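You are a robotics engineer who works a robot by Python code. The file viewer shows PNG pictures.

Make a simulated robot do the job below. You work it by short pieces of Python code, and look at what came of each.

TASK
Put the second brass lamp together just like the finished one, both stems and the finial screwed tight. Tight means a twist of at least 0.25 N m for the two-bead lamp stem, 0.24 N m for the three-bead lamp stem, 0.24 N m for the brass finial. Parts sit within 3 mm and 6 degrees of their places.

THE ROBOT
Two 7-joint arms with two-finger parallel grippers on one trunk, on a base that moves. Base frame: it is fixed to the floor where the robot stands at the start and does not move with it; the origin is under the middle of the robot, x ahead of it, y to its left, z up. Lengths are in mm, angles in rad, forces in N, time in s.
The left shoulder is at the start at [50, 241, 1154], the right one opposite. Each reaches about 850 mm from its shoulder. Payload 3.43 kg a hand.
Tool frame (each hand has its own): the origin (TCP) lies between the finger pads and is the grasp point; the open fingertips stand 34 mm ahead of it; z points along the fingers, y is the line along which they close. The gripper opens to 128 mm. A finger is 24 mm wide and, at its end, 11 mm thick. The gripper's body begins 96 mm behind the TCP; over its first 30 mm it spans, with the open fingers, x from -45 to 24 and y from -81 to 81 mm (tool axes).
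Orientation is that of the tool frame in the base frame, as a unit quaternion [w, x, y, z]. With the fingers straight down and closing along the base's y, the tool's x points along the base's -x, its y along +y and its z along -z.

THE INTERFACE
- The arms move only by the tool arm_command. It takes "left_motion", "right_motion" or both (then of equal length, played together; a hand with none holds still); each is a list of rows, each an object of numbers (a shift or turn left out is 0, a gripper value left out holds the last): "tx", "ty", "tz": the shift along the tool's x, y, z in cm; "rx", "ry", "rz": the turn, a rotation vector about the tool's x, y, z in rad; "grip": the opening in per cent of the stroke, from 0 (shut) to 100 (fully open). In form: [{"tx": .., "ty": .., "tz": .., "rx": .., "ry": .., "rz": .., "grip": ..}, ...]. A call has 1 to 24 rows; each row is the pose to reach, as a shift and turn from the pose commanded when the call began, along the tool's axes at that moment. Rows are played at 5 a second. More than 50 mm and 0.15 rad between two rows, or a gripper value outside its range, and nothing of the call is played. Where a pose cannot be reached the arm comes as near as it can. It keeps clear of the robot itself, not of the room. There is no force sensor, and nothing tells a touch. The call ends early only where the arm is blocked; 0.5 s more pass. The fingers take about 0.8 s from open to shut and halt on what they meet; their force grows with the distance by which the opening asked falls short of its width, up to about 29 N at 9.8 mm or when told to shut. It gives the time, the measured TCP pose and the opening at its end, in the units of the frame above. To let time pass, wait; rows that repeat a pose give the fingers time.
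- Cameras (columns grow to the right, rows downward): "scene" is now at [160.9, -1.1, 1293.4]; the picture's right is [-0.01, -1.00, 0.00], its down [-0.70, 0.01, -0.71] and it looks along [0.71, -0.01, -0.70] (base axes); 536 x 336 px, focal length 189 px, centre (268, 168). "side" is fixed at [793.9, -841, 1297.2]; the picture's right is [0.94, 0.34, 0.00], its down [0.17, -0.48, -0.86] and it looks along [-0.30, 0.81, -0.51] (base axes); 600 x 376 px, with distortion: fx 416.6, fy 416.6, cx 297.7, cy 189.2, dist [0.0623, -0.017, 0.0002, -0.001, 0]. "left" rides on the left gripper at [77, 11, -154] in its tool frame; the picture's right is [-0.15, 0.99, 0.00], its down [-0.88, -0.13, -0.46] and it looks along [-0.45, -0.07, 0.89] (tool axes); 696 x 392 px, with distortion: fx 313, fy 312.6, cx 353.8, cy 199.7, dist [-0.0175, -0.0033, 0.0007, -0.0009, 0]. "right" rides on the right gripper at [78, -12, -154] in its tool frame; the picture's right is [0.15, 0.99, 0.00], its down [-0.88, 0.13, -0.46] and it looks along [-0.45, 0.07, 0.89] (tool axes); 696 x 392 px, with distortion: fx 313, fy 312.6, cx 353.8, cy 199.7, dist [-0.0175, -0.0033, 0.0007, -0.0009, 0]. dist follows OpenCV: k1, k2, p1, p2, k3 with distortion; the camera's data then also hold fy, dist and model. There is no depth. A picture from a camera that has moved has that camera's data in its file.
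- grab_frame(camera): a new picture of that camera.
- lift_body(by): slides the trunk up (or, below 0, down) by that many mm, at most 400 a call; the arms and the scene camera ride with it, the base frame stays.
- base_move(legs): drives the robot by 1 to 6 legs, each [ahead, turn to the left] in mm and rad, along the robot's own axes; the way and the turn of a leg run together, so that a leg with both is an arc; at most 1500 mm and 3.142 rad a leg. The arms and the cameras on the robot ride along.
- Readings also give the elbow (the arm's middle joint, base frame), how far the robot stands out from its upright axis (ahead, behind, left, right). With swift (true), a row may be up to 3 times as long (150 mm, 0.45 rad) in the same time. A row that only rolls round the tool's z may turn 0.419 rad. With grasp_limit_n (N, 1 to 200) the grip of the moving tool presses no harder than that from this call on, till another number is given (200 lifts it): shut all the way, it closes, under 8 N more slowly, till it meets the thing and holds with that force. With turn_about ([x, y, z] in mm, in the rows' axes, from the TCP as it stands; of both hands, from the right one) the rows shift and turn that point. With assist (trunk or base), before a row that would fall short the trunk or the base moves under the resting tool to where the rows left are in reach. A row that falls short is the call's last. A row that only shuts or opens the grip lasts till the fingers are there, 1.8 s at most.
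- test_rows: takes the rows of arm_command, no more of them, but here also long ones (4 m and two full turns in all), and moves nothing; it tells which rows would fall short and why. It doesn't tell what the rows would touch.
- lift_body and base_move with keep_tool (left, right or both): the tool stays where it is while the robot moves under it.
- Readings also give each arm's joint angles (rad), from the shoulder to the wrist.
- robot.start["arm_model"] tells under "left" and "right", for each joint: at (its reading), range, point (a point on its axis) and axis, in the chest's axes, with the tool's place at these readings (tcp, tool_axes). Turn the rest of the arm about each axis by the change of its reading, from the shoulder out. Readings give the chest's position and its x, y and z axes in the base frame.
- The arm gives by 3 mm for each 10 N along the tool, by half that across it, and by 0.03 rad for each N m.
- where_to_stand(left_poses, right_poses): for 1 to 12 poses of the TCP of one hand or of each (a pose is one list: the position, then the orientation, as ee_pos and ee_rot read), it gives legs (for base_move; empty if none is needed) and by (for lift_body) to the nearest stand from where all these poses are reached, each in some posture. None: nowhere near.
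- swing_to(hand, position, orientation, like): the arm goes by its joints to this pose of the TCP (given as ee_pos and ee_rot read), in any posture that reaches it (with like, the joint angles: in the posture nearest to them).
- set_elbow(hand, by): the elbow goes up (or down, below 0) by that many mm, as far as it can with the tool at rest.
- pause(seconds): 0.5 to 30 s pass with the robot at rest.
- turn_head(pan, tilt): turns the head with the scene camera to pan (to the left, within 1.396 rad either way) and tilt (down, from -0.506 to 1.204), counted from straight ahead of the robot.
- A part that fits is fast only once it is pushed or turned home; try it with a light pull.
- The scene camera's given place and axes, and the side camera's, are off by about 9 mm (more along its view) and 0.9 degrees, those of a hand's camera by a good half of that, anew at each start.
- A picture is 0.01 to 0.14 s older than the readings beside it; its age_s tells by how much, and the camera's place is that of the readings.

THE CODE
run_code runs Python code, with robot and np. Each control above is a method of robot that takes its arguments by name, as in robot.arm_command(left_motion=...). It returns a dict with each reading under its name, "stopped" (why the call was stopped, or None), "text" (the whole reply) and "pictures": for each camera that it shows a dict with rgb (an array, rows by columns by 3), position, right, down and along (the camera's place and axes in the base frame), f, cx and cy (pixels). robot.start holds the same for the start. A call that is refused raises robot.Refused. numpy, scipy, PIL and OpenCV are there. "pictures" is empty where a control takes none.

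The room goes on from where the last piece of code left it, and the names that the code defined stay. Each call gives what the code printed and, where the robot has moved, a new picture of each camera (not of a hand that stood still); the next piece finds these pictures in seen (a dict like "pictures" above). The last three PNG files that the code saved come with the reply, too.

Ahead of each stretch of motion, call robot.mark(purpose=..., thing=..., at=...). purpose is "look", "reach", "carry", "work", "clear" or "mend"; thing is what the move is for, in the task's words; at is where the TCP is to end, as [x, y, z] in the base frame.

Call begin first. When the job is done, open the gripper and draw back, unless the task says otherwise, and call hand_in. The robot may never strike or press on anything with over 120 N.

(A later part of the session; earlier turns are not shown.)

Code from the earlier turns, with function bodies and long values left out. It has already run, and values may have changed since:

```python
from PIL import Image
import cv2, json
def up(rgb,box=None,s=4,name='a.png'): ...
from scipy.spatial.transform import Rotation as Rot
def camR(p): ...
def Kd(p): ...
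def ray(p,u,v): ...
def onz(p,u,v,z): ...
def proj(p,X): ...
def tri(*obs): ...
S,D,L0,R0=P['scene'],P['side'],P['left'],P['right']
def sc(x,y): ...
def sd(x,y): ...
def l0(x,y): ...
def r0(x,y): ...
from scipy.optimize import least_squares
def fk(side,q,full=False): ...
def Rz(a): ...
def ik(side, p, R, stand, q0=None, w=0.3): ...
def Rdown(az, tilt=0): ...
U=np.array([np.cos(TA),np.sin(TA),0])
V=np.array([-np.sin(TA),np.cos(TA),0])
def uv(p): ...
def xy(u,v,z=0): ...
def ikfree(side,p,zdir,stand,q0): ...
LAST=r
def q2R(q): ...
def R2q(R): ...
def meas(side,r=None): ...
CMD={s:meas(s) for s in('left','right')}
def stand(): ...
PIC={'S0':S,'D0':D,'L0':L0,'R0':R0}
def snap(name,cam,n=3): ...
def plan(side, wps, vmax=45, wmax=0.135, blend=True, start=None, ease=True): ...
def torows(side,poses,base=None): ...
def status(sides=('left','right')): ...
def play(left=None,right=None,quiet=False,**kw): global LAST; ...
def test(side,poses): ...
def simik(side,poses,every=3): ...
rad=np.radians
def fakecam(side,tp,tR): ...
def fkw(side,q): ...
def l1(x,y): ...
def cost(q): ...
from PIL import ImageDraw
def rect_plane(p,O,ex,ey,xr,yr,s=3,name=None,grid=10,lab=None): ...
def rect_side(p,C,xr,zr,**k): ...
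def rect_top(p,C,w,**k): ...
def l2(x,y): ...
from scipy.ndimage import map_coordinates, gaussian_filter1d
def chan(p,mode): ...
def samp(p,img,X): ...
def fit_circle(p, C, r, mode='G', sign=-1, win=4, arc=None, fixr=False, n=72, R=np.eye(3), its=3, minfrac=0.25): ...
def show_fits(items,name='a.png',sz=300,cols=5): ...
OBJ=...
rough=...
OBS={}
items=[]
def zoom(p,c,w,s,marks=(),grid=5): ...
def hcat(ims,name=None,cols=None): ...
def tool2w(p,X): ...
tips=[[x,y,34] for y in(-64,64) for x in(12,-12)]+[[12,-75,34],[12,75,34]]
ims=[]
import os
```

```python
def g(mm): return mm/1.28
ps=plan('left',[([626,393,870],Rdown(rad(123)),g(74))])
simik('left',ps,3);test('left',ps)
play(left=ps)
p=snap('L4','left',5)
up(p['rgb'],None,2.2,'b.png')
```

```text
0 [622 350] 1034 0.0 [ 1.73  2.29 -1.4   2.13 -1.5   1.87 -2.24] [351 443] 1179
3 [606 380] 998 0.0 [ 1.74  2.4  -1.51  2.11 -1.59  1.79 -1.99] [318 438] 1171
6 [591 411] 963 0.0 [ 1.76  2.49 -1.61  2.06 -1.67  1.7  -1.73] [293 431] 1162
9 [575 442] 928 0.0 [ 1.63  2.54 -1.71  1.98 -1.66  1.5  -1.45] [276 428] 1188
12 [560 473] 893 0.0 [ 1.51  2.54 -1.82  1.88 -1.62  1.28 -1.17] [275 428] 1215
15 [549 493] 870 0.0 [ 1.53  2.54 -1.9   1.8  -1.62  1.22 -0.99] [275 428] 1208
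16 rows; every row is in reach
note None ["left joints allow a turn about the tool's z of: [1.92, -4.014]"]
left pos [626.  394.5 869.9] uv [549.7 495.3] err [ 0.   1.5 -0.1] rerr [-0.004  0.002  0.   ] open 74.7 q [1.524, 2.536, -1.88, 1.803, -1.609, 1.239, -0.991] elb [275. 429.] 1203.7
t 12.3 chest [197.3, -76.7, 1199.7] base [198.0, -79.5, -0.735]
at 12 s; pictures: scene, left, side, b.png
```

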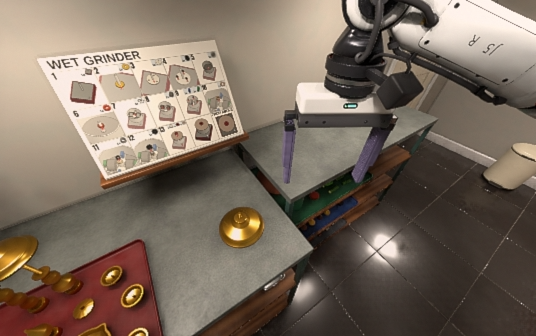

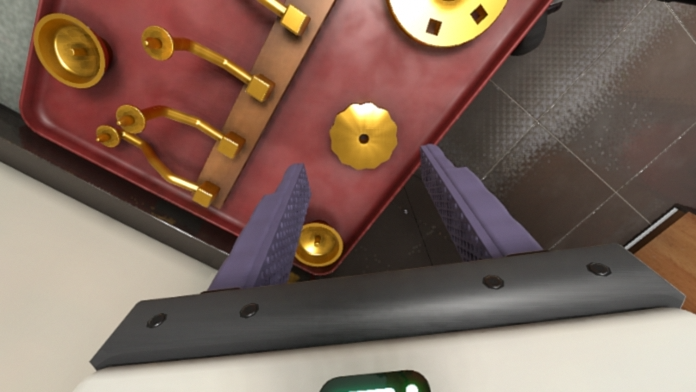

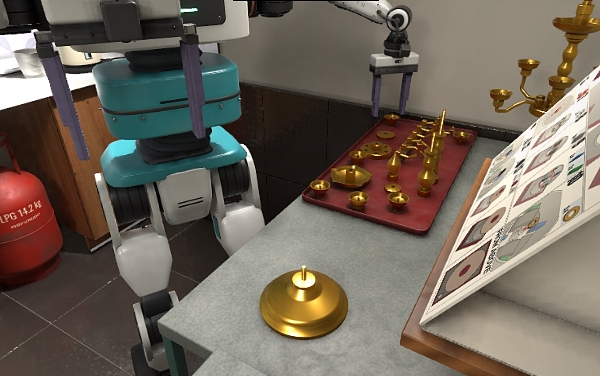

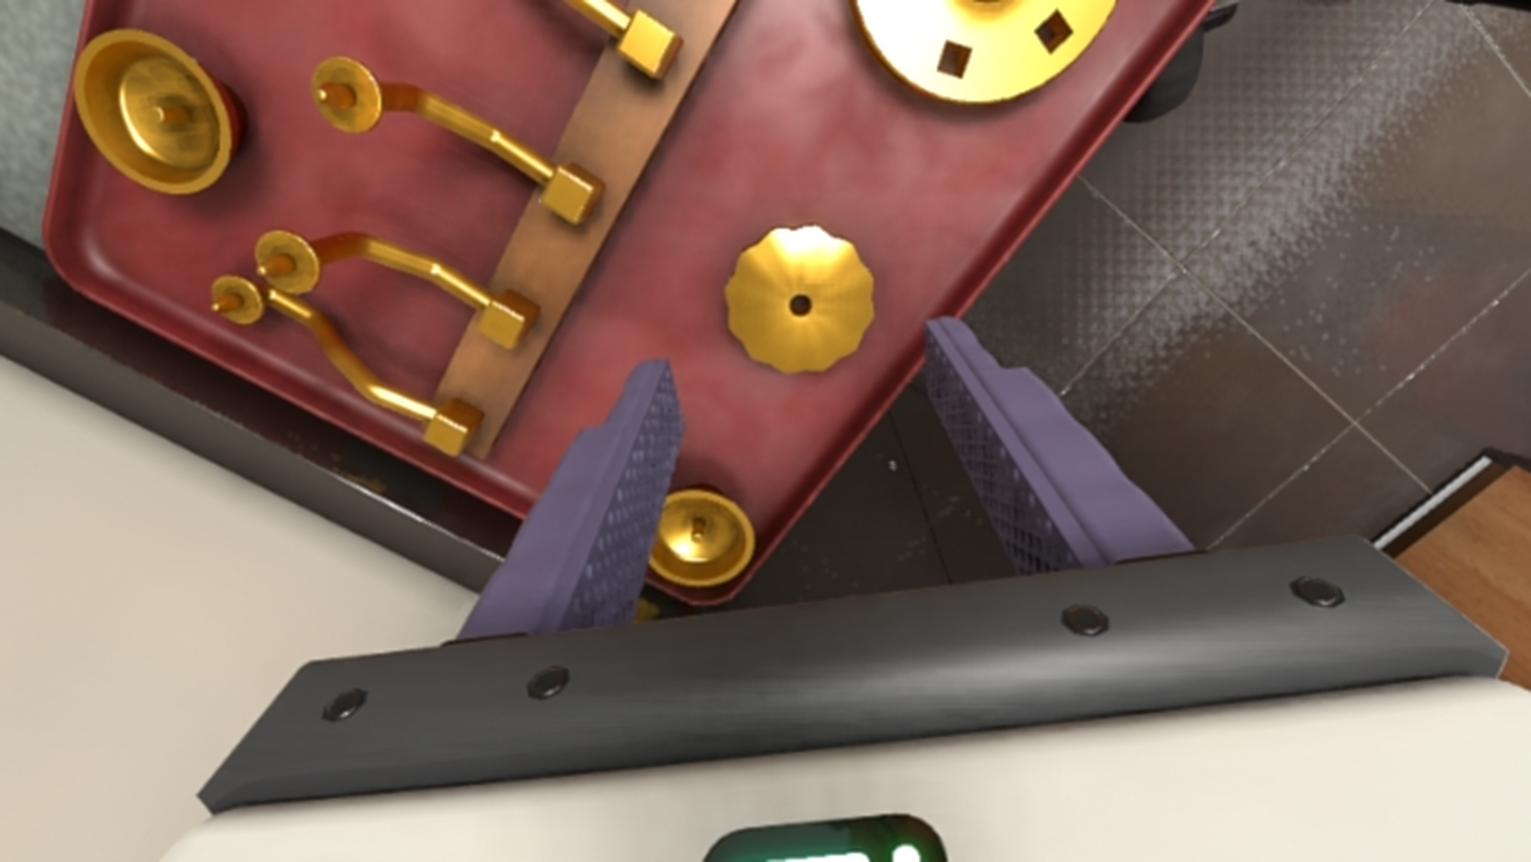

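```python
NOM={'left':(np.array([77.7,10.5,-153.5]),Rot.from_rotvec([-.351,-.405,1.6815]).as_matrix()),'right':(np.array([78,-10.7,-153.5]),Rot.from_rotvec([-.389,-.337,1.396]).as_matrix())}
def ortho(R):
    u_,_,vt=np.linalg.svd(R);return u_@vt
def fuse(p):
    if 'raw' not in p: p['raw']=(np.array(p['position'],float),ortho(camR(p)))
    if p['cam'] in NOM and 'fused' not in p:
        t,Rm=NOM[p['cam']];R2=p['raw'][1]@Rm.T;R1=p['tool'][1]
        Rf=Rot.from_matrix([R1,R2]).mean().as_matrix()
        p['fused']=((p['tool'][0]+p['raw'][0]-Rf@t)/2,Rf)
def setpose(p,pos,Rc): p.update(position=np.array(pos,float),right=Rc[:,0].copy(),down=Rc[:,1].copy(),along=Rc[:,2].copy())
OBJ.update(dhole=(770,4,'G'),pl4=(840,9.5,'G'),pl5=(840,9.5,'G'),pl6=(795,9.5,'G'))
more={'L4':dict(cBL=(70,50),cFL=(318.5,244),hub=(447,-10),disc=(363,135.5),dhole=(363.4,138.3),pl4=(157.5,42.5),pl5=(130,118.5),pl6=(107.5,136)),
'L3':dict(dhole=(483,82.3),pl4=(455.3,196.5)),'L0':dict(dhole=(503.1,248.8)),'R0':dict(dhole=(619.5,264.3))}
items=[]
for k,d in more.items():
    for o,(a,b) in d.items():
        z,r_,mode=OBJ[o];p=PIC[k]
        f=fit_circle(p,onz(p,a,b,z),r_,mode,win=min(4,r_*.6),sign=1 if o=='dhole' else -1)
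        if f is None: print(k,o,'none');continue
        print(k,o,f['C'],round(f['r'],2),round(f['med'],2),f['n']);OBS[k,o]=f;items.append((p,f,k+' '+o))
def blob(p,X0,w,thr=.5,s=8):
    # centroid of dark blob on horizontal plane
    xs=np.arange(-w,w,1/s);X=np.array(X0,float)+xs[None,:,None]*np.array([1.,0,0])+xs[:,None,None]*np.array([0,1.,0])
    v,ok=samp(p,chan(p,'G'),X);t=v.min()+thr*(np.percentile(v,70)-v.min());m=(v<t).astype(np.uint8)
    n,lab=cv2.connectedComponents(m);i=np.unravel_index(v.argmin(),v.shape);m=lab==lab[i]
    C=X[m].mean(0);return C,m.sum()/s/s
PTS={}
hubc=OBS['L3','hub']['C']
for j,(a,b) in enumerate([(822,92),(881,89),(908,143),(878,195),(824,197),(794,148)]):
    C,A=blob(PIC['L3'],onz(PIC['L3'],a/2.2-.27,b/2.2-.27,772),8);PTS['L3','s%d'%j]=proj(PIC['L3'],C)[0];print(j,C,np.sqrt(A),np.linalg.norm(C-hubc),np.degrees(np.arctan2(*(C-hubc)[1::-1])))
    for k in('L4','L0'):
        q=proj(PIC[k],C)[0]
        if q[1]>8 and not(k=='L0' and q[1]>262):
            C2,A=blob(PIC[k],C,8.5);print('   ',k,C2,np.sqrt(A));PTS[k,'s%d'%j]=proj(PIC[k],C2)[0]
show_fits(items,cols=6,sz=260)
hcat([zoom(PIC['L4'],(295,180),25,14),zoom(PIC['L4'],(430,160),25,14)],'b.png');
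```

```text
L4 cBL [836.4 407.5 788. ] 23.9 0.1 72
L4 cFL [621.5 487.2 788. ] 24.03 0.09 54
L4 hub [611.4 274.2 772. ] 38.17 0.51 11
L4 disc [621.9 384.5 764. ] 28.41 0.44 45
L4 dhole [622.2 383.8 770. ] 4.16 0.04 72
L4 pl4 [754.1 364.8 840. ] 8.27 0.08 68
L4 pl5 [762.  412.4 840. ] 8.36 0.1 72
L4 pl6 [801.4 454.9 795. ] 8.44 0.1 67
L3 dhole [626.2 392.4 770. ] 4.01 0.06 72
L3 pl4 [758.9 371.2 840. ] 8.85 0.15 65
L0 dhole [626.9 392.1 770. ] 3.51 0.12 72
R0 dhole [626.5 396.8 770. ] 3.6 0.15 70
0 [597.1 246.3 772. ] 8.399218713666171 31.969535679153044 -140.44126435347852
    L0 [598.7 246.1 772. ] 8.026323878339323
1 [591.8 278.  772. ] 8.573214099741124 31.947126828911074 159.22912751953618
    L4 [587.7 271.4 772. ] 5.922678870241067
    L0 [593.6 277.8 772. ] 8.008784239820674
2 [616.5 298.1 772. ] 8.426149773176359 31.903567001979095 99.44518381347774
    L4 [612.2 291.6 772. ] 5.814851674806504
    L0 [618.  298.1 772. ] 7.400380057807842
3 [646.6 286.7 772. ] 8.275528684017717 31.958152711221494 38.86640811353184
4 [651.8 255.3 772. ] 8.325412902673357 32.15693696831659 -20.654608003936346
5 [627.2 235.  772. ] 8.178668901477796 32.120651806931775 -80.23876518560526
    L0 [628.8 235.1 772. ] 7.944140922717824
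at 12 s; pictures: a.png, b.png
```

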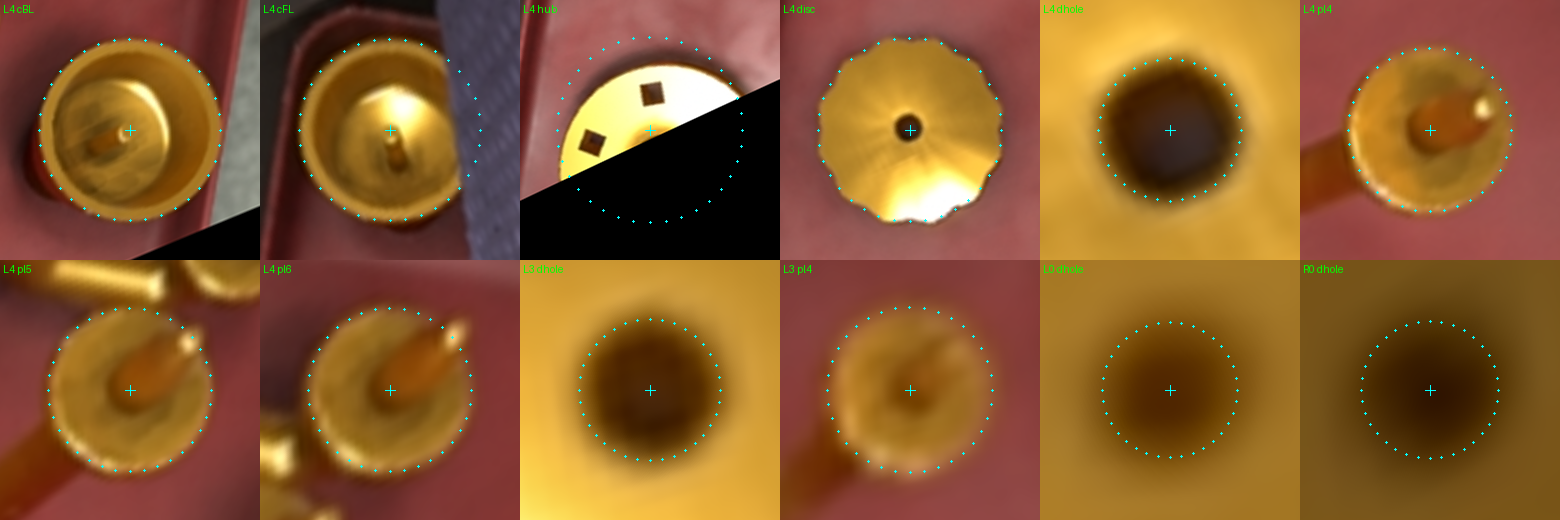

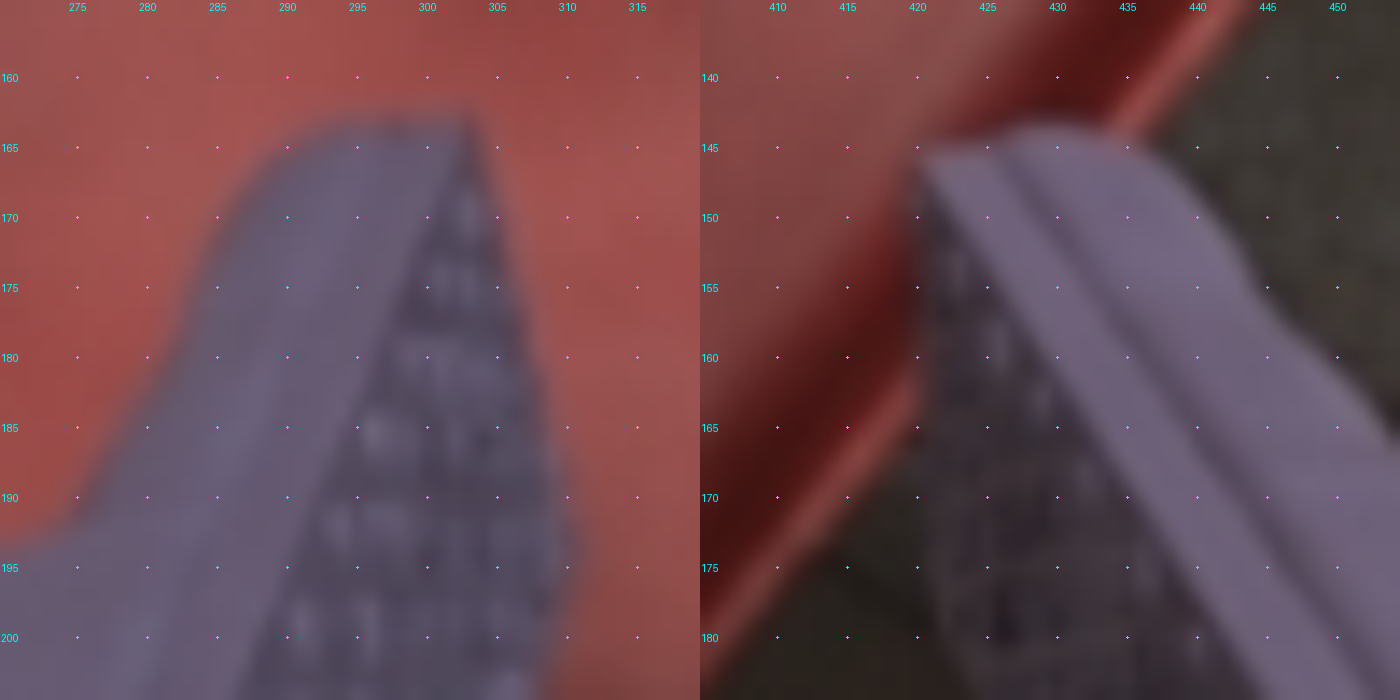

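```python
for j,(a,b) in(('s2',(954,59)),('s1',(1054,31))):
    p=PIC['L4'];C,A=blob(p,onz(p,a/2.2-.27,b/2.2-.27,772),7.5,thr=.62);print(j,C,np.sqrt(A));PTS['L4',j]=proj(p,C)[0]
OBS.pop(('L4','hub'))
for key in list(OBS):
    if key[1] in('disc','wash'): OBS.pop(key)
PTS['L1','stud']=np.array([320.5,211.]);PTS['D0','stud']=np.array([140+820/5-.5,200+332/5-.5])
PTS['L3','t2']=np.array([432/2.2-.27,471/2.2-.27]);PTS['L1','t2']=np.array([659.5,65.5]);PTS['L2','t2']=np.array(l2(100,235)[1:])
PTS['L3','boss']=np.array([504/2.2-.27,41/2.2-.27]);PTS['L0','boss']=np.array(l0(446,326)[1:]);PTS['R0','boss']=np.array(r0(519,334)[1:]);PTS['D0','boss']=np.array(sd(353,850)[1:])
PTS['D0','dhole']=np.array([370+186/12-.5,100+401/12-.5])
SIG={'stud':.7,'t2':1.5,'boss':.4,'base':.6}
FING=[('left',[1,-64],(263.8,168.0)),('left',[-1,-64],(273.5,199.7)),('left',[1,64],(461.3,139.6)),('left',[-1,64],(461.3,173.8)),
('left',[1,-37.35],(302.9,162.2)),('left',[-1,-37.35],(311.0,194.0)),('left',[1,37.35],(420.0,145.2)),
('right',[1,-64],(257.6,138.6)),('right',[-1,-64],(257.6,173.0)),('right',[1,64],(455.9,166.6)),('right',[-1,64],(446.4,198.6))]
for (k,o),f in OBS.items():
    p=PIC[k];f['ang']=f['r']/np.linalg.norm(f['C']-p['position'])
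def pix(p,c):
    K,d=Kd(p);x=c[0]/c[2];y=c[1]/c[2];r2=x*x+y*y;k=1+d[0]*r2+d[1]*r2*r2
    return np.array([K[0,0]*(x*k+2*d[2]*x*y+d[3]*(r2+2*x*x))+K[0,2],K[1,1]*(y*k+d[2]*(r2+2*y*y)+2*d[3]*x*y)+K[1,2]])
def rv(v): return Rot.from_rotvec(v).as_matrix()
CAL={};POS={}
def BA(verbose=True):
    obs=[(k,o,f['px'],f.get('ang')) for (k,o),f in OBS.items()]+[(k,o,v,None) for (k,o),v in PTS.items()]
    pics=sorted({o[0] for o in obs});objs=sorted({o[1] for o in obs})
    for k in pics: fuse(PIC[k])
    hp=[k for k in pics if PIC[k]['cam'] in NOM]
    X0=[]
    for o in objs:
        oo=[(PIC[k],*px) for k,o2,px,_ in obs if o2==o]
        X0.append(POS[o] if o in POS else tri(*oo)[0] if len(oo)>1 else onz(*oo[0],OBJ.get(o,(772,))[0]))
    X0=np.array(X0);n0=22;n1=n0+6*len(hp)
    def unpack(x):
        M={s:(NOM[s][0]+x[i:i+3],NOM[s][1]@rv(x[i+3:i+6]/300)) for s,i in(('left',0),('right',6))}
        cams={}
        for j,k in enumerate(hp):
            tp,tR=PIC[k]['fused'];e=x[n0+6*j:n0+6*j+6];tp=tp+e[:3];tR=rv(e[3:]/300)@tR;m=M[PIC[k]['cam']]
            cams[k]=(tp+tR@m[0],tR@m[1],tp,tR)
        fuse(D);sidec=(D['raw'][0]+x[12:15],D['raw'][1]@rv(x[15:18]/300))
        for k in pics:
            if PIC[k]['cam']=='side': cams[k]=sidec
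        return M,cams,dict(zip(objs,X0+x[n1:].reshape(-1,3))),sidec
    def f(x,det=False):
        M,cams,X,_=unpack(x);res=[]
        for k,o,px,ang in obs:
            c=cams[k];e=pix(PIC[k],c[1].T@(X[o]-c[0]))-px;sg=SIG.get(o,.25)*(2 if PIC[k]['cam']=='side' else 1)
            res+=list(e/sg)
            if det: print(k,o,e.round(2),'' if ang is None else round(ang*np.linalg.norm(X[o]-c[0]),2),end=' | ')
        for s,(sx,y),px in FING:
            e=pix(L0,M[s][1].T@(np.array([sx*(11.7+x[18]),y,34+x[19]])-M[s][0]))-px;res+=list(e/.4)
            if det: print('F',s,e.round(2),end=' | ')
        res+=list(x[[0,1,2,6,7,8]]/4)+list(x[[3,4,5,9,10,11]]/300/.008)+list(x[12:15]/9)+list(x[15:18]/300/.015)+[x[18]/.5,x[19]/.5,x[20],x[21]]
        for j in range(len(hp)): e=x[n0+6*j:n0+6*j+6];res+=list(e[:3]/.5)+list(e[3:]/300/.0013)
        for grp in(['cFR','cR','cBR','cM','cFL','cBL'],['s%d'%j for j in range(6)]+['hub']):
            zs=np.array([X[o][2] for o in grp if o in X]);res+=list((zs-zs.mean())/.15)
        res+=list(x[n1:]/300)
        return np.array(res)
    s=least_squares(f,np.zeros(n1+X0.size),loss='soft_l1',f_scale=2)
    M,cams,X,sidec=unpack(s.x);CAL.update(M);CAL['side']=sidec;POS.update(X)
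    cov=np.linalg.inv(s.jac.T@s.jac);sd_=np.sqrt(np.diag(cov))
    for k,p in PIC.items():
        if k in cams:
            setpose(p,*cams[k][:2])
            if len(cams[k])>2: p['best']=cams[k][2:]
        else: calib(p)
    if verbose:
        f(s.x,True);print()
        with np.printoptions(precision=2):
            print('cost',s.cost,len(s.fun)-len(s.x));print('mounts',s.x[:20],'\nsd',sd_[:20])
            for j,k in enumerate(hp): print(k,s.x[n0+6*j:n0+6*j+6],(PIC[k]['best'][0]-PIC[k]['cmd'][0]) if 'cmd' in PIC[k] else '')
            for j,o in enumerate(objs): print(o,X[o],uv(X[o]),sd_[n1+3*j:n1+3*j+3])
def calib(p):
    fuse(p)
    if p['cam'] in NOM:
        tp,tR=p['fused'];m=CAL[p['cam']];setpose(p,tp+tR@m[0],tR@m[1]);p['best']=(tp,tR)
    elif p['cam']=='side': setpose(p,*CAL['side'])
    return p
BA()
```

```text
s2 [612.1 289.2 772. ] 9.080370311832002
s1 [587.4 269.  772. ] 9.137833441248533
L0 cFR [-0. -0.] 24.44 | L0 cM [-0.1  0. ] 24.42 | L0 hub [0.1 0.6] 43.37 | R0 cFR [0. 0.] 24.58 | R0 cR [-0.1 -0. ] 24.56 | R0 cFL [-0.1 -0.1] 24.6 | L1 cR [ 0.  -0.1] 24.47 | L1 cBR [0.1 0.1] 24.29 | L1 base [0.  0.1] 75.28 | R1 base [-0.  -0.1] 75.78 | R1 cR [0.1 0.1] 24.23 | L2 cBR [-0.1 -0.1] 24.21 | L3 cR [ 0. -0.] 24.24 | L3 cBR [-0.1  0.2] 24.16 | L3 cM [ 0. -0.] 24.34 | L3 hub [ 0.  -0.2] 43.31 | L3 cFL [-0.  0.] 24.17 | L3 cBL [0. 0.] 24.26 | D0 base [0.1 0. ] 75.5 | D0 cFR [0.1 0. ] 24.49 | D0 cR [-0.  0.] 24.36 | D0 cBR [-0.2  0.1] 24.28 | L4 cBL [ 0. -0.] 24.15 | L4 cFL [-0.   0.1] 24.24 | L4 dhole [ 0.  -0.1] 4.16 | L4 pl4 [ 0. -0.] 8.98 | L4 pl5 [ 0. -0.] 8.35 | L4 pl6 [ 0. -0.] 8.42 | L3 dhole [-0.  0.] 4.02 | L3 pl4 [0.  0.1] 9.24 | L0 dhole [ 0.  -0.1] 3.52 | R0 dhole [ 0.1 -0. ] 3.57 | L3 s0 [-0.  0.]  | L0 s0 [ 0. -0.]  | L3 s1 [-0.  -0.1]  | L4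 s1 [-0.1 -0.1]  | L0 s1 [ 0.  -0.2]  | L3 s2 [ 0.1 -0. ]  | L4 s2 [-0.  -0.1]  | L0 s2 [ 0.  -0.1]  | L3 s3 [ 0. -0.]  | L3 s4 [ 0. -0.]  | L3 s5 [ 0.1 -0. ]  | L0 s5 [-0.1  0.1]  | L1 stud [0. 0.]  | D0 stud [-0.  0.]  | L3 t2 [ 0.4 -0.2]  | L1 t2 [-0.2 -0.7]  | L2 t2 [0.1 0.5]  | L3 boss [-0.  0.]  | L0 boss [-0.  -0.1]  | R0 boss [0.  0.1]  | D0 boss [0.1 0. ]  | D0 dhole [ 0.  -0.1]  | F left [ 0.3 -0.1] | F left [-0.  -0.1] | F left [-0.1  0.1] | F left [-0.2  0.1] | F left [ 0.9 -0. ] | F left [0.4 0.3] | F left [-1.   0.5] | F right [0.1 0. ] | F right [-0.1  0.2] | F right [ 0.2 -0.1] | F right [-0.2 -0.2] | 
cost 25.403372240842724 143
mounts [-1.46 -5.98 -5.59  1.52  0.26  0.92 -3.72 -0.77 -4.33  0.9  -1.33  0.1  -1.86 -1.   -5.89 -0.81 -1.15  0.63  0.07 -0.61] 
sd [0.35 0.35 0.62 0.46 0.42 0.31 0.5  0.4  0.71 0.71 0.48 0.37 4.86 3.98 5.83 1.43 1.37 1.98 0.09 0.54]
L0 [-0.02 -0.04  0.14  0.04 -0.1  -0.06] 
L1 [ 0.11  0.18  0.11  0.13 -0.12  0.03] [ 0.3   0.33 -0.42]
L2 [-1.08  0.25 -0.34  0.13  0.23 -0.09] [-1.5  -1.2  -1.77]
L3 [-0.38  0.14  0.44 -0.03  0.13  0.16] [ 1.68 -1.41 -1.21]
L4 [ 1.38 -0.44 -0.42  0.01 -0.12  0.17] [ 1.55 -0.17 -0.55]
R0 [-0.04 -0.16 -0.08 -0.26  0.07  0.08] 
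R1 [ 0.24  0.06  0.16  0.19 -0.22 -0.21] [ 0.14  0.45 -0.01]
base [ 620.69 -354.71  758.36] [ 672.01 -243.89] [1.2  0.91 2.21]
boss [593.17  75.73 795.23] [571.63 175.59] [0.6  0.45 1.08]
cBL [843.67 412.03 790.17] [761.23 549.61] [0.91 0.68 0.9 ]
cBR [725.26  -8.52 790.17] [716.13 115.05] [0.67 0.41 0.89]
cFL [626.64 492.62 790.18] [533.65 592.09] [0.65 0.79 0.9 ]
cFR [541.33 -13.43 790.17] [535.72  78.9 ] [0.58 0.44 0.9 ]
cM [587.98 178.5  790.17] [549.01 275.98] [0.55 0.39 0.9 ]
cR [639.82 -34.84 790.16] [636.42  74.58] [0.59 0.4  0.89]
dhole [627.56 387.64 774.5 ] [552.42 488.8 ] [0.6  0.57 0.99]
hub [622.48 261.49 777.35] [568.88 363.63] [0.62 0.45 0.96]
pl4 [767.56 372.47 829.13] [692.96 497.68] [1.25 0.83 2.26]
pl5 [767.37 416.37 844.87] [685.3 540.9] [133.89 117.49 241.41]
pl6 [806.48 458.31 800.05] [716.7  588.89] [141.51 131.82 229.36]
s0 [598.06 241.17 777.4 ] [548.28 339.45] [0.57 0.43 0.96]
s1 [592.76 272.86 777.44] [537.67 369.77] [0.56 0.39 0.95]
s2 [617.49 293.04 777.41] [558.6  393.86] [0.58 0.41 0.95]
s3 [647.63 281.5  777.4 ] [590.27 387.63] [0.64 0.51 0.96]
s4 [652.78 250.11 777.4 ] [600.69 357.57] [0.63 0.48 0.96]
s5 [628.09 229.92 777.39] [579.79 333.47] [0.6  0.43 0.96]
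stud [ 619.   -349.76  835.09] [ 669.5 -239.3] [1.38 1.6  2.63]
t2 [775.16  76.49 920.45] [750.83 207.32] [1.62 0.85 1.43]
at 12 s; pictures: none, as the robot has not moved
```

```python
def BA(verbose=True,det=False):
    obs=[(k,o,f['px'],f.get('ang')) for (k,o),f in OBS.items()]+[(k,o,v,None) for (k,o),v in PTS.items()]
    cnt={}
    for o in obs: cnt[o[1]]=cnt.get(o[1],0)+1
    obs=[o for o in obs if cnt[o[1]]>1 or o[1][0]=='s']
    pics=sorted({o[0] for o in obs});objs=sorted({o[1] for o in obs})
    for k in pics: fuse(PIC[k])
    hp=[k for k in pics if PIC[k]['cam'] in NOM]
    X0=[]
    for o in objs:
        oo=[(PIC[k],*px) for k,o2,px,_ in obs if o2==o]
        X0.append(POS[o] if o in POS else tri(*oo)[0] if len(oo)>1 else onz(*oo[0],OBJ.get(o,(772,))[0]))
    X0=np.array(X0);n0=22;n1=n0+6*len(hp)
    def unpack(x):
        M={s:(NOM[s][0]+x[i:i+3],NOM[s][1]@rv(x[i+3:i+6]/300)) for s,i in(('left',0),('right',6))}
        cams={};E=x[n0:n1].reshape(-1,6);RE=Rot.from_rotvec(E[:,3:]/300).as_matrix()
        for j,k in enumerate(hp):
            tp,tR=PIC[k]['fused'];tp=tp+E[j,:3];tR=RE[j]@tR;m=M[PIC[k]['cam']]
            cams[k]=(tp+tR@m[0],tR@m[1],tp,tR)
        sidec=(D['raw'][0]+x[12:15],D['raw'][1]@rv(x[15:18]/300))
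        for k in pics:
            if PIC[k]['cam']=='side': cams[k]=sidec
        return M,cams,dict(zip(objs,X0+x[n1:].reshape(-1,3))),sidec
    def f(x,det=False):
        M,cams,X,_=unpack(x);res=[]
        for k,o,px,ang in obs:
            c=cams[k];e=pix(PIC[k],c[1].T@(X[o]-c[0]))-px;sg=SIG.get(o,.25)*(2 if PIC[k]['cam']=='side' else 1)
            res+=list(e/sg)
            if det and (det>1 or abs(e).max()>.35): print(k,o,e.round(2),'' if ang is None else round(ang*np.linalg.norm(X[o]-c[0]),2),end=' | ')
        for s,(sx,y),px in FING:
            e=pix(L0,M[s][1].T@(np.array([sx*(11.7+x[18]),y+np.sign(y)*x[20],34+x[19]])-M[s][0]))-px;res+=list(e/.4)
            if det: print('F',s,e.round(2),end=' | ')
        res+=list(x[[0,1,2,6,7,8]]/4)+list(x[[3,4,5,9,10,11]]/300/.008)+list(x[12:15]/9)+list(x[15:18]/300/.015)+[x[18]/.5,x[19]/.5,x[20]/1.,x[21]]
        E=x[n0:n1].reshape(-1,6);res+=list(E[:,:3].ravel()/.55)+list(E[:,3:].ravel()/300/.0013)
        for grp in ZG:
            zs=np.array([X[o][2] for o in grp if o in X]);res+=list((zs-zs.mean())/.15)
        for grp in AG:
            for o in grp[1:]: res+=list((X[o]-X[grp[0]])[:2]/.15)
        res+=list(x[n1:]/300)
        return np.array(res)
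    s=least_squares(f,np.zeros(n1+X0.size),loss='soft_l1',f_scale=2,max_nfev=25)
    M,cams,X,sidec=unpack(s.x);CAL.update(M);CAL['side']=sidec;POS.update(X)
    cov=np.linalg.inv(s.jac.T@s.jac);sd_=np.sqrt(np.diag(cov))
    for k,p in PIC.items():
        if k in cams:
            setpose(p,*cams[k][:2])
            if len(cams[k])>2: p['best']=cams[k][2:]
        else: calib(p)
    if verbose:
        f(s.x,1);print()
        with np.printoptions(precision=2):
            print('cost',s.cost,len(s.fun)-len(s.x));print('mounts',s.x[:21],'\nsd',sd_[:21])
            for j,k in enumerate(hp): print(k,s.x[n0+6*j:n0+6*j+6],(PIC[k]['best'][0]-PIC[k]['cmd'][0]) if 'cmd' in PIC[k] else '')
            for j,o in enumerate(objs): print(o,X[o],uv(X[o]),sd_[n1+3*j:n1+3*j+3])
ZG=[['cFR','cR','cBR','cM','cFL','cBL'],['s%d'%j for j in range(6)]+['hub']];AG=[]
BA()
from scipy.ndimage import gaussian_filter
def sweep(pa,pb,C,w,zs,mode='G',s1=1.5,s2=10):
    xs=np.arange(-w,w,1.);out=[]
    ia,ib=chan(pa,mode),chan(pb,mode)
    for z in zs:
        X=np.array([C[0],C[1],z])+xs[None,:,None]*U+xs[:,None,None]*V
        a=samp(pa,ia,X)[0];b=samp(pb,ib,X)[0]
        a=gaussian_filter(a,s1)-gaussian_filter(a,s2);b=gaussian_filter(b,s1)-gaussian_filter(b,s2)
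        out.append(np.corrcoef(a.ravel(),b.ravel())[0,1])
    i=int(np.argmax(out));return zs[i],round(out[i],2)
zs=np.arange(745,775,.5)
for u_,v_,w in[(590,445,18),(595,545,18),(595,500,12),(535,430,14),(755,480,20),(545,545,14)]:
    print((u_,v_),sweep(PIC['L3'],PIC['L4'],xy(u_,v_),w,zs,s1=1.2,s2=6))
for u_,v_ in[(560,-100),(650,-80),(760,-100),(560,-230)]:
    print('table',sweep(PIC['L1'],PIC['R1'],xy(u_,v_),35,zs,s1=1,s2=5),sweep(PIC['L1'],PIC['R0'],xy(u_,v_),35,zs,s1=1,s2=5),sweep(PIC['L1'],PIC['D0'],xy(u_,v_),35,zs,s1=1.5,s2=6))
```

```text
L0 hub [0.1 0.6] 43.37 | L3 t2 [ 0.8 -0.5]  | L1 t2 [-0.7 -0.5]  | L2 t2 [0.5 0.7]  | F left [ 0.2 -0.1] | F left [-0.1 -0.2] | F left [ 0.1 -0.1] | F left [-0.  -0.1] | F left [0.3 0. ] | F left [-0.2  0.4] | F left [-0.2  0.2] | F right [0.  0.1] | F right [-0.2  0.2] | F right [ 0.2 -0.1] | F right [-0.1 -0.2] | 
cost 13.460697215154905 139
mounts [-0.27 -5.79 -7.4   1.2   0.07  1.01 -2.55 -0.73 -6.43  0.86 -1.63  0.18 -3.7  -0.03 -5.08 -0.67 -0.97  0.79  0.23  0.17  0.99] 
sd [0.43 0.35 0.63 0.45 0.43 0.31 0.56 0.4  0.77 0.71 0.48 0.37 4.9  3.98 5.78 1.42 1.38 1.99 0.1  0.47 0.2 ]
L0 [-0.02 -0.03  0.06  0.05 -0.06 -0.1 ] 
L1 [-0.08  0.05 -0.03 -0.    0.04  0.06] [ 0.11  0.2  -0.56]
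L2 [-0.02 -0.02  0.08  0.03  0.03 -0.02] [-0.44 -1.46 -1.34]
L3 [-0.38  0.06  0.29  0.03  0.15  0.02] [ 1.68 -1.49 -1.36]
L4 [ 0.28 -0.07 -0.41  0.06 -0.03  0.11] [ 0.45  0.2  -0.55]
R0 [-0.02 -0.02 -0.14 -0.17  0.07  0.02] 
R1 [ 0.25  0.03  0.15  0.13 -0.18 -0.19] [ 0.15  0.42 -0.02]
base [ 619.5  -354.54  760.68] [ 670.81 -243.93] [1.21 0.91 2.22]
boss [592.27  75.54 797.25] [570.77 175.25] [0.56 0.45 1.07]
cBL [842.94 411.38 792.22] [760.62 548.85] [0.75 0.68 0.89]
cBR [723.91  -8.63 792.22] [714.81 114.71] [0.63 0.42 0.89]
cFL [626.12 492.15 792.23] [533.22 591.54] [0.51 0.76 0.89]
cFR [540.39 -13.64 792.23] [534.82  78.54] [0.57 0.45 0.89]
cM [587.16 178.28 792.22] [548.25 275.62] [0.48 0.39 0.89]
cR [638.77 -34.95 792.22] [635.4   74.28] [0.56 0.4  0.89]
dhole [626.95 387.25 776.47] [551.89 488.31] [0.47 0.54 0.98]
hub [621.73 261.19 779.32] [568.21 363.2 ] [0.53 0.44 0.95]
pl4 [766.53 371.7  831.78] [692.08 496.75] [1.21 0.84 2.3 ]
s0 [597.32 240.9  779.37] [547.6  339.05] [0.48 0.42 0.95]
s1 [592.1  272.55 779.4 ] [537.07 369.35] [0.45 0.39 0.94]
s2 [616.83 292.68 779.37] [558.01 393.4 ] [0.45 0.41 0.94]
s3 [646.89 281.16 779.37] [589.6  387.17] [0.53 0.5  0.95]
s4 [652.01 249.78 779.37] [599.98 357.11] [0.54 0.48 0.95]
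s5 [627.33 229.62 779.36] [579.09 333.05] [0.5  0.43 0.95]
stud [ 617.88 -349.59  837.19] [ 668.37 -239.32] [1.39 1.6  2.63]
t2 [774.    76.22 921.8 ] [749.73 206.85] [1.65 0.87 1.47]
(590, 445) (np.float64(759.0), np.float64(0.74))
(595, 545) (np.float64(774.5), np.float64(0.47))
(595, 500) (np.float64(767.5), np.float64(0.93))
(535, 430) (np.float64(762.0), np.float64(0.71))
(755, 480) (np.float64(769.0), np.float64(0.33))
(545, 545) (np.float64(766.0), np.float64(0.78))
table (np.float64(759.0), np.float64(0.84)) (np.float64(759.0), np.float64(0.9)) (np.float64(759.0), np.float64(0.86))
table (np.float64(759.0), np.float64(0.95)) (np.float64(760.5), np.float64(0.85)) (np.float64(759.0), np.float64(0.87))
table (np.float64(758.5), np.float64(0.94)) (np.float64(774.5), np.float64(0.09)) (np.float64(759.0), np.float64(0.87))
table (np.float64(758.5), np.float64(0.88)) (np.float64(757.5), np.float64(0.29)) (np.float64(758.5), np.float64(0.62))
at 12 s; pictures: none, as the robot has not moved
```

```python
from scipy.ndimage import binary_erosion
def traymask(p):
    a=p['rgb'].astype(float);m=(a[...,0]>a[...,1]*1.35)&(a[...,2]>a[...,1]*.85)&(a[...,0]>110)
    return binary_erosion(m,iterations=7).astype(np.float32)
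def sweep2(pa,pb,ur,vr,zs):
    us=np.arange(*ur,1.);vs=np.arange(*vr,1.);ma,mb=traymask(pa),traymask(pb);out=[]
    ia,ib=np.log(chan(pa,'G')+5),np.log(chan(pb,'G')+5)
    X0=us[None,:,None]*U+vs[:,None,None]*V;X=X0+[0,0,764]
    a,oa=samp(pa,ma,X);b,ob=samp(pb,mb,X);m=(a>.9)&(b>.9)&oa&ob
    for z in zs:
        X=X0+[0,0,z];a=samp(pa,ia,X)[0];b=samp(pb,ib,X)[0]
        a=gaussian_filter(a,1)-gaussian_filter(a,3.5);b=gaussian_filter(b,1)-gaussian_filter(b,3.5)
        out.append(np.corrcoef(a[m],b[m])[0,1])
    i=int(np.argmax(out));return zs[i],round(out[i],2),m.sum()
zs=np.arange(757,772,.5)
print(sweep2(PIC['L3'],PIC['L4'],(515,780),(380,610),zs),sweep2(PIC['L3'],PIC['L1'],(515,780),(70,280),zs),sweep2(PIC['L3'],PIC['R0'],(515,780),(70,580),zs),sweep2(PIC['L3'],PIC['L2'],(515,780),(70,280),zs))
dh=POS['dhole']
hcat([rect_top(PIC['L4'],[dh[0],dh[1],772.5],40,s=8),rect_side(PIC['D0'],dh,(-40,40),(740,800),s=8)],'a.png');
b=POS['base']
hcat([rect_side(PIC['D0'],b,(-85,85),(690,860),s=5),rect_top(PIC['L1'],[b[0],b[1],818],85,s=5)],'b.png');
```

```text
(np.float64(763.0), np.float64(0.72), np.int64(9807)) (np.float64(763.5), np.float64(0.28), np.int64(7928)) (np.float64(763.5), np.float64(-0.02), np.int64(2274)) (np.float64(761.5), np.float64(0.3), np.int64(2306))
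at 12 s; pictures: a.png, b.png
```

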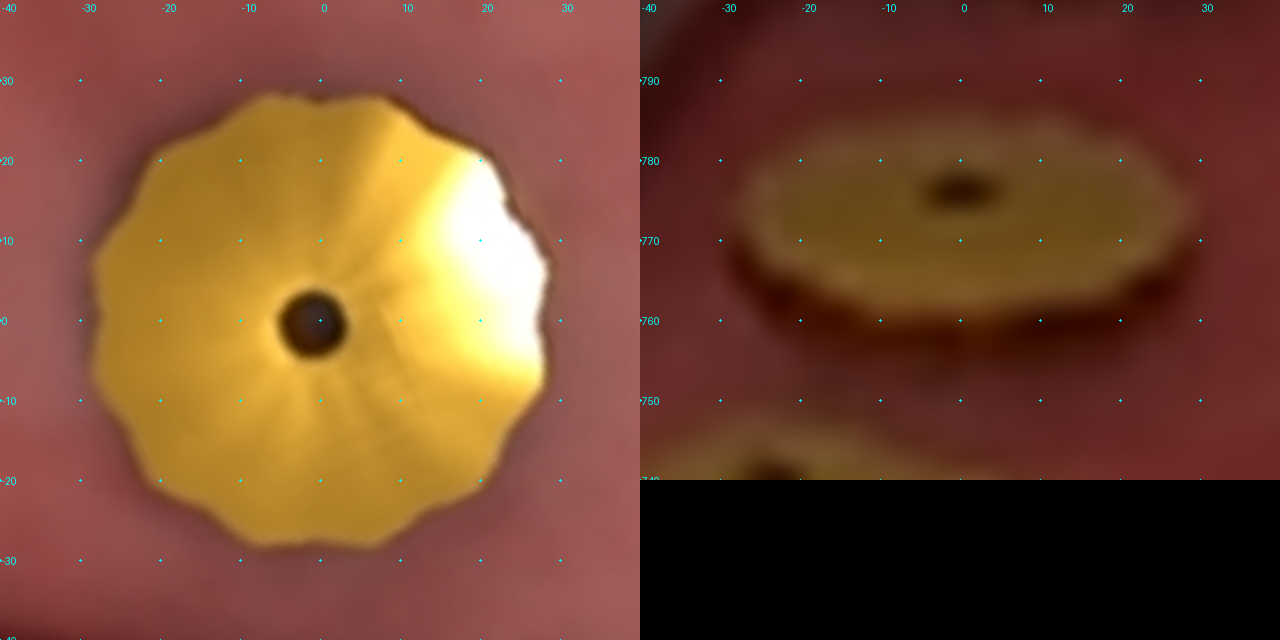

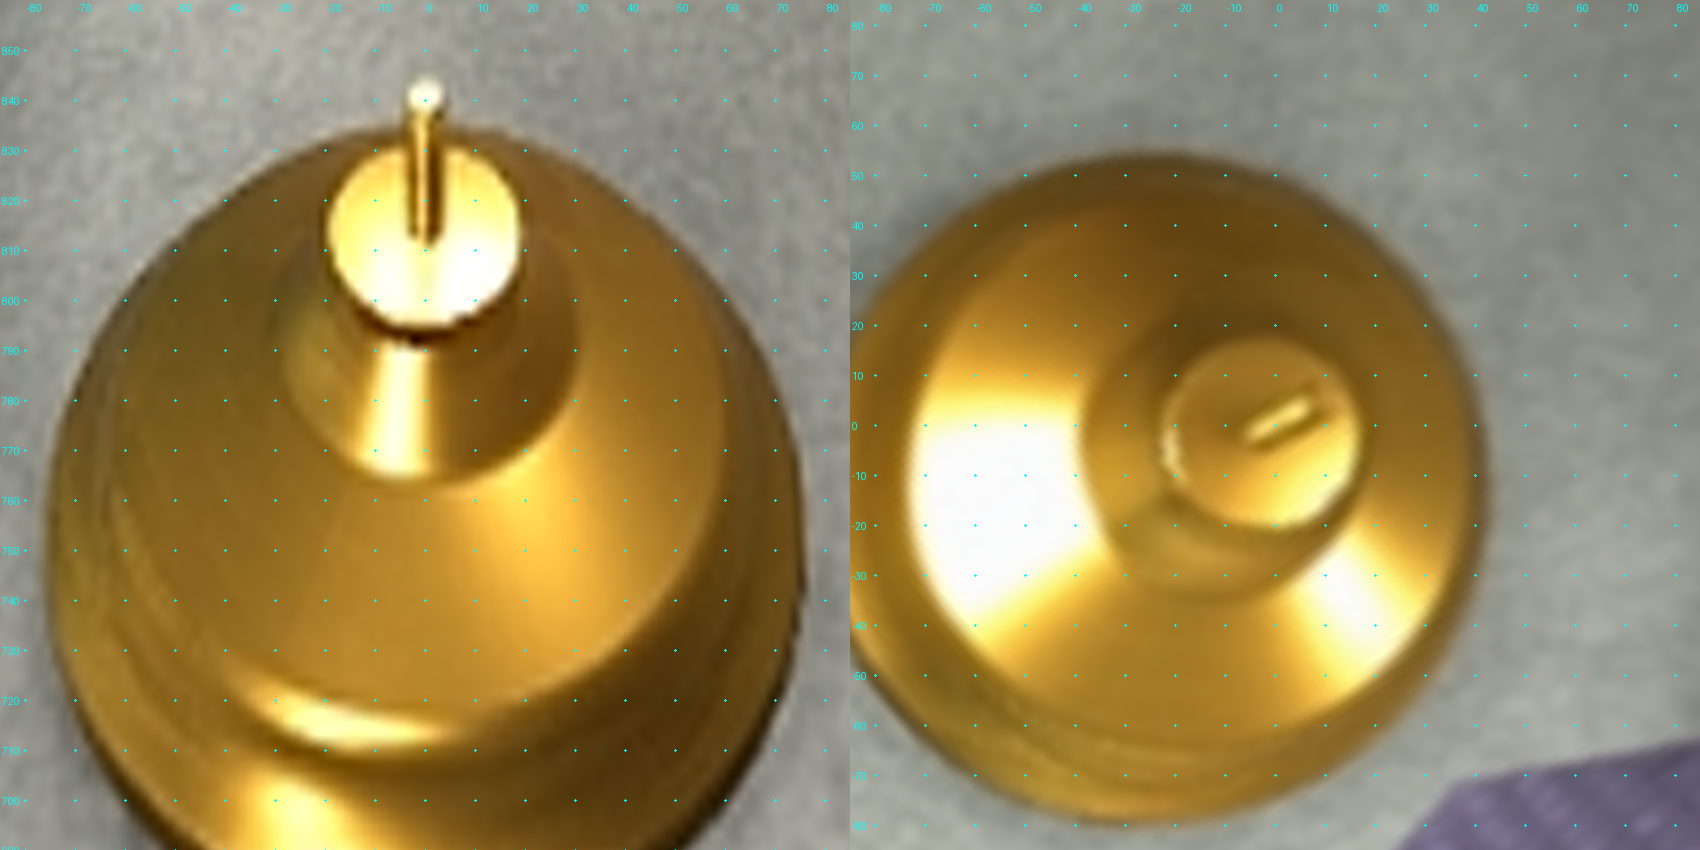

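```python
def shot(name,cam,n=4): return calib(snap(name,cam,n))
ps=plan('left',[([626.6,387.1,799.3],Rdown(rad(120)),g(70))],vmax=22)
play(left=ps)
p=shot('L5','left')
f=fit_circle(p,POS['dhole'],4,'G',sign=1,win=2.5);print(f['C'],f['r'],p['best'][0],p['best'][1].T@(f['C']-p['best'][0]))
OBS['L5','dhole']=f
up(p['rgb'],(220,80,520,280),5,'a.png')
```

```text
note None ["left joints allow a turn about the tool's z of: [1.92, -4.014]"]
left pos [626.8 387.4 798.2] uv [551.7 488.4] err [ 0.2  0.3 -1.1] rerr [-0.001  0.005 -0.004] open 70.9 q [1.393, 2.375, -2.112, 1.733, -1.536, 0.901, -1.005] elb [322. 441.] 1222.5
t 13.6 chest [196.7, -76.0, 1194.5] base [197.9, -79.4, -0.735]
[627.5 387.5 776.5] 4.246622535243229 [627.  387.2 798.1] [-0.  -0.6 21.6]
at 14 s; pictures: scene, left, side, a.png
```

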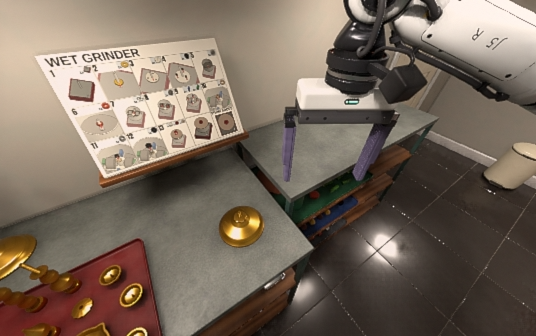

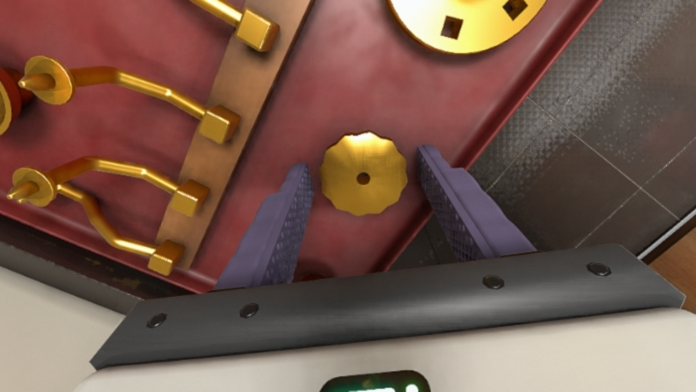

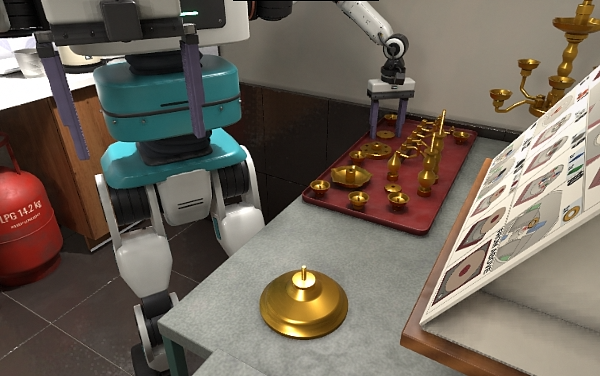

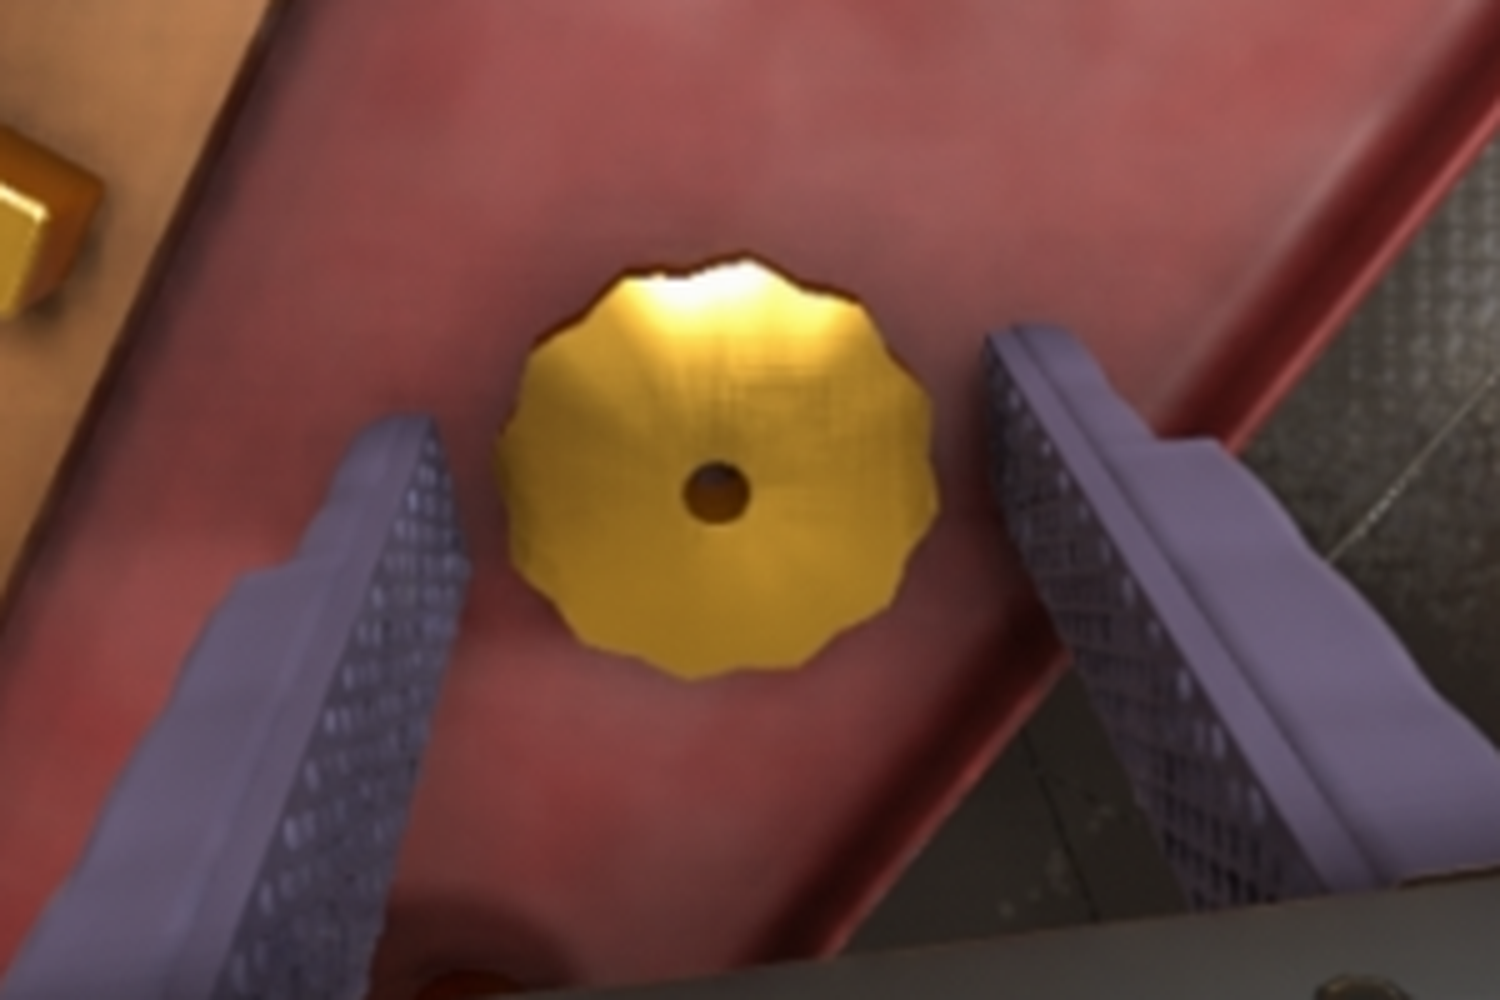

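```python
def grip(side,mm,**k):
    p,R=CMD[side];return play(**{side:[(p,R,g(mm))]},**k)
grip('left',0)
p=shot('L6','left')
f=fit_circle(p,POS['dhole'],4,'G',sign=1,win=2.5);print(f['C'],f['r'],p['best'][0],p['best'][1].T@(f['C']-p['best'][0]))
LC=np.array([618.0,-352.0,0])
azR=rad(15)
RR=Rdown(azR,rad(60))
press=LC+[0,0,786]-RR@np.array([12,0,34.])
hoverR=press-RR[:,2]*45
psR=plan('right',[(xy(470,-370,980),Rdown(rad(-10),rad(35)),None),(hoverR,RR,g(80))],vmax=35)
simik('right',psR,2);test('right',psR)
p0,Rn=CMD['left']
psL=plan('left',[(p0+[0,0,45],None,None),(xy(590,430,900),None,None),(xy(650,280,915),None,None),(xy(665,0,915),Rdown(rad(110)),None),(LC+[0,0,905],Rdown(rad(105)),None)],vmax=42)
simik('left',psL,2);test('left',psL)
```

```text
note None ["left joints allow a turn about the tool's z of: [1.92, -4.014]"]
left pos [626.4 386.4 798.7] uv [551.5 487.4] err [-0.2 -0.7 -0.6] rerr [-0.001  0.005 -0.004] open 55.7 q [1.393, 2.375, -2.112, 1.737, -1.536, 0.901, -1.004] elb [324. 440.] 1219.4
t 14.7 chest [196.7, -76.1, 1194.5] base [197.9, -79.5, -0.735]
[626.2 386.3 776.5] 4.247937686105532 [626.4 386.  798.4] [-0.3  0.  22. ]
0 [ 502 -365] 1091 0.0 [ 1.68  0.56 -1.28  1.82 -1.42  1.86 -1.89] [ 270 -541] 1230
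2 [ 491 -367] 1054 0.0 [ 1.59  0.7  -1.28  2.09 -1.6   1.7  -1.98] [ 231 -561] 1205
4 [ 481 -368] 1017 0.0 [ 1.47  0.86 -1.31  2.32 -1.84  1.51 -2.09] [ 183 -575] 1177
6 [ 470 -369] 980 0.0 [ 1.3   1.05 -1.37  2.48 -2.15  1.26 -2.23] [ 122 -579] 1151
8 [ 509 -341] 939 0.0 [ 1.14  0.97 -1.44  2.38 -2.42  1.04 -2.28] [ 137 -572] 1116
10 [ 550 -311] 898 0.0 [ 0.99  0.87 -1.47  2.22 -2.63  0.81 -2.36] [ 154 -557] 1077
12 [ 591 -282] 856 0.0 [ 0.86  0.74 -1.47  1.99 -2.75  0.55 -2.47] [ 173 -534] 1037
14 [ 612 -267] 835 0.0 [ 0.81  0.66 -1.46  1.85 -2.76  0.4  -2.55] [ 185 -520] 1019
15 rows; every row is in reach
0 [551 488] 820 0.0 [ 1.36  2.41 -2.04  1.77 -1.52  0.94 -1.01] [313 437] 1232
2 [577 449] 881 0.0 [ 1.26  2.44 -1.81  1.93 -1.49  1.08 -0.86] [312 432] 1258
4 [610 379] 905 0.0 [ 1.23  2.35 -1.67  2.09 -1.52  1.15 -0.59] [340 436] 1261
6 [641 301] 912 0.0 [ 1.22  2.17 -1.56  2.19 -1.57  1.23 -0.29] [394 440] 1249
8 [653 219] 915 0.0 [ 1.22  1.96 -1.48  2.28 -1.62  1.31 -0.01] [457 433] 1230
10 [657 135] 915 0.0 [ 1.24  1.68 -1.43  2.31 -1.67  1.41  0.24] [533 404] 1202
12 [662  51] 915 0.0 [ 1.27  1.37 -1.41  2.25 -1.7   1.5   0.43] [605 346] 1173
14 [665 -31] 913 0.0 [ 1.31  1.06 -1.42  2.11 -1.72  1.57  0.54] [655 268] 1153
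16 [ 666 -115] 910 0.0 [ 1.34  0.78 -1.44  1.91 -1.74  1.59  0.59] [680 184] 1142
18 [ 668 -199] 906 0.0 [ 1.36  0.51 -1.45  1.63 -1.75  1.6   0.56] [681 100] 1138
20 [ 668 -241] 905 0.0 [ 1.37  0.37 -1.46  1.47 -1.76  1.59  0.51] [673  58] 1138
21 rows; every row is in reach
at 15 s; pictures: scene, left, side
```

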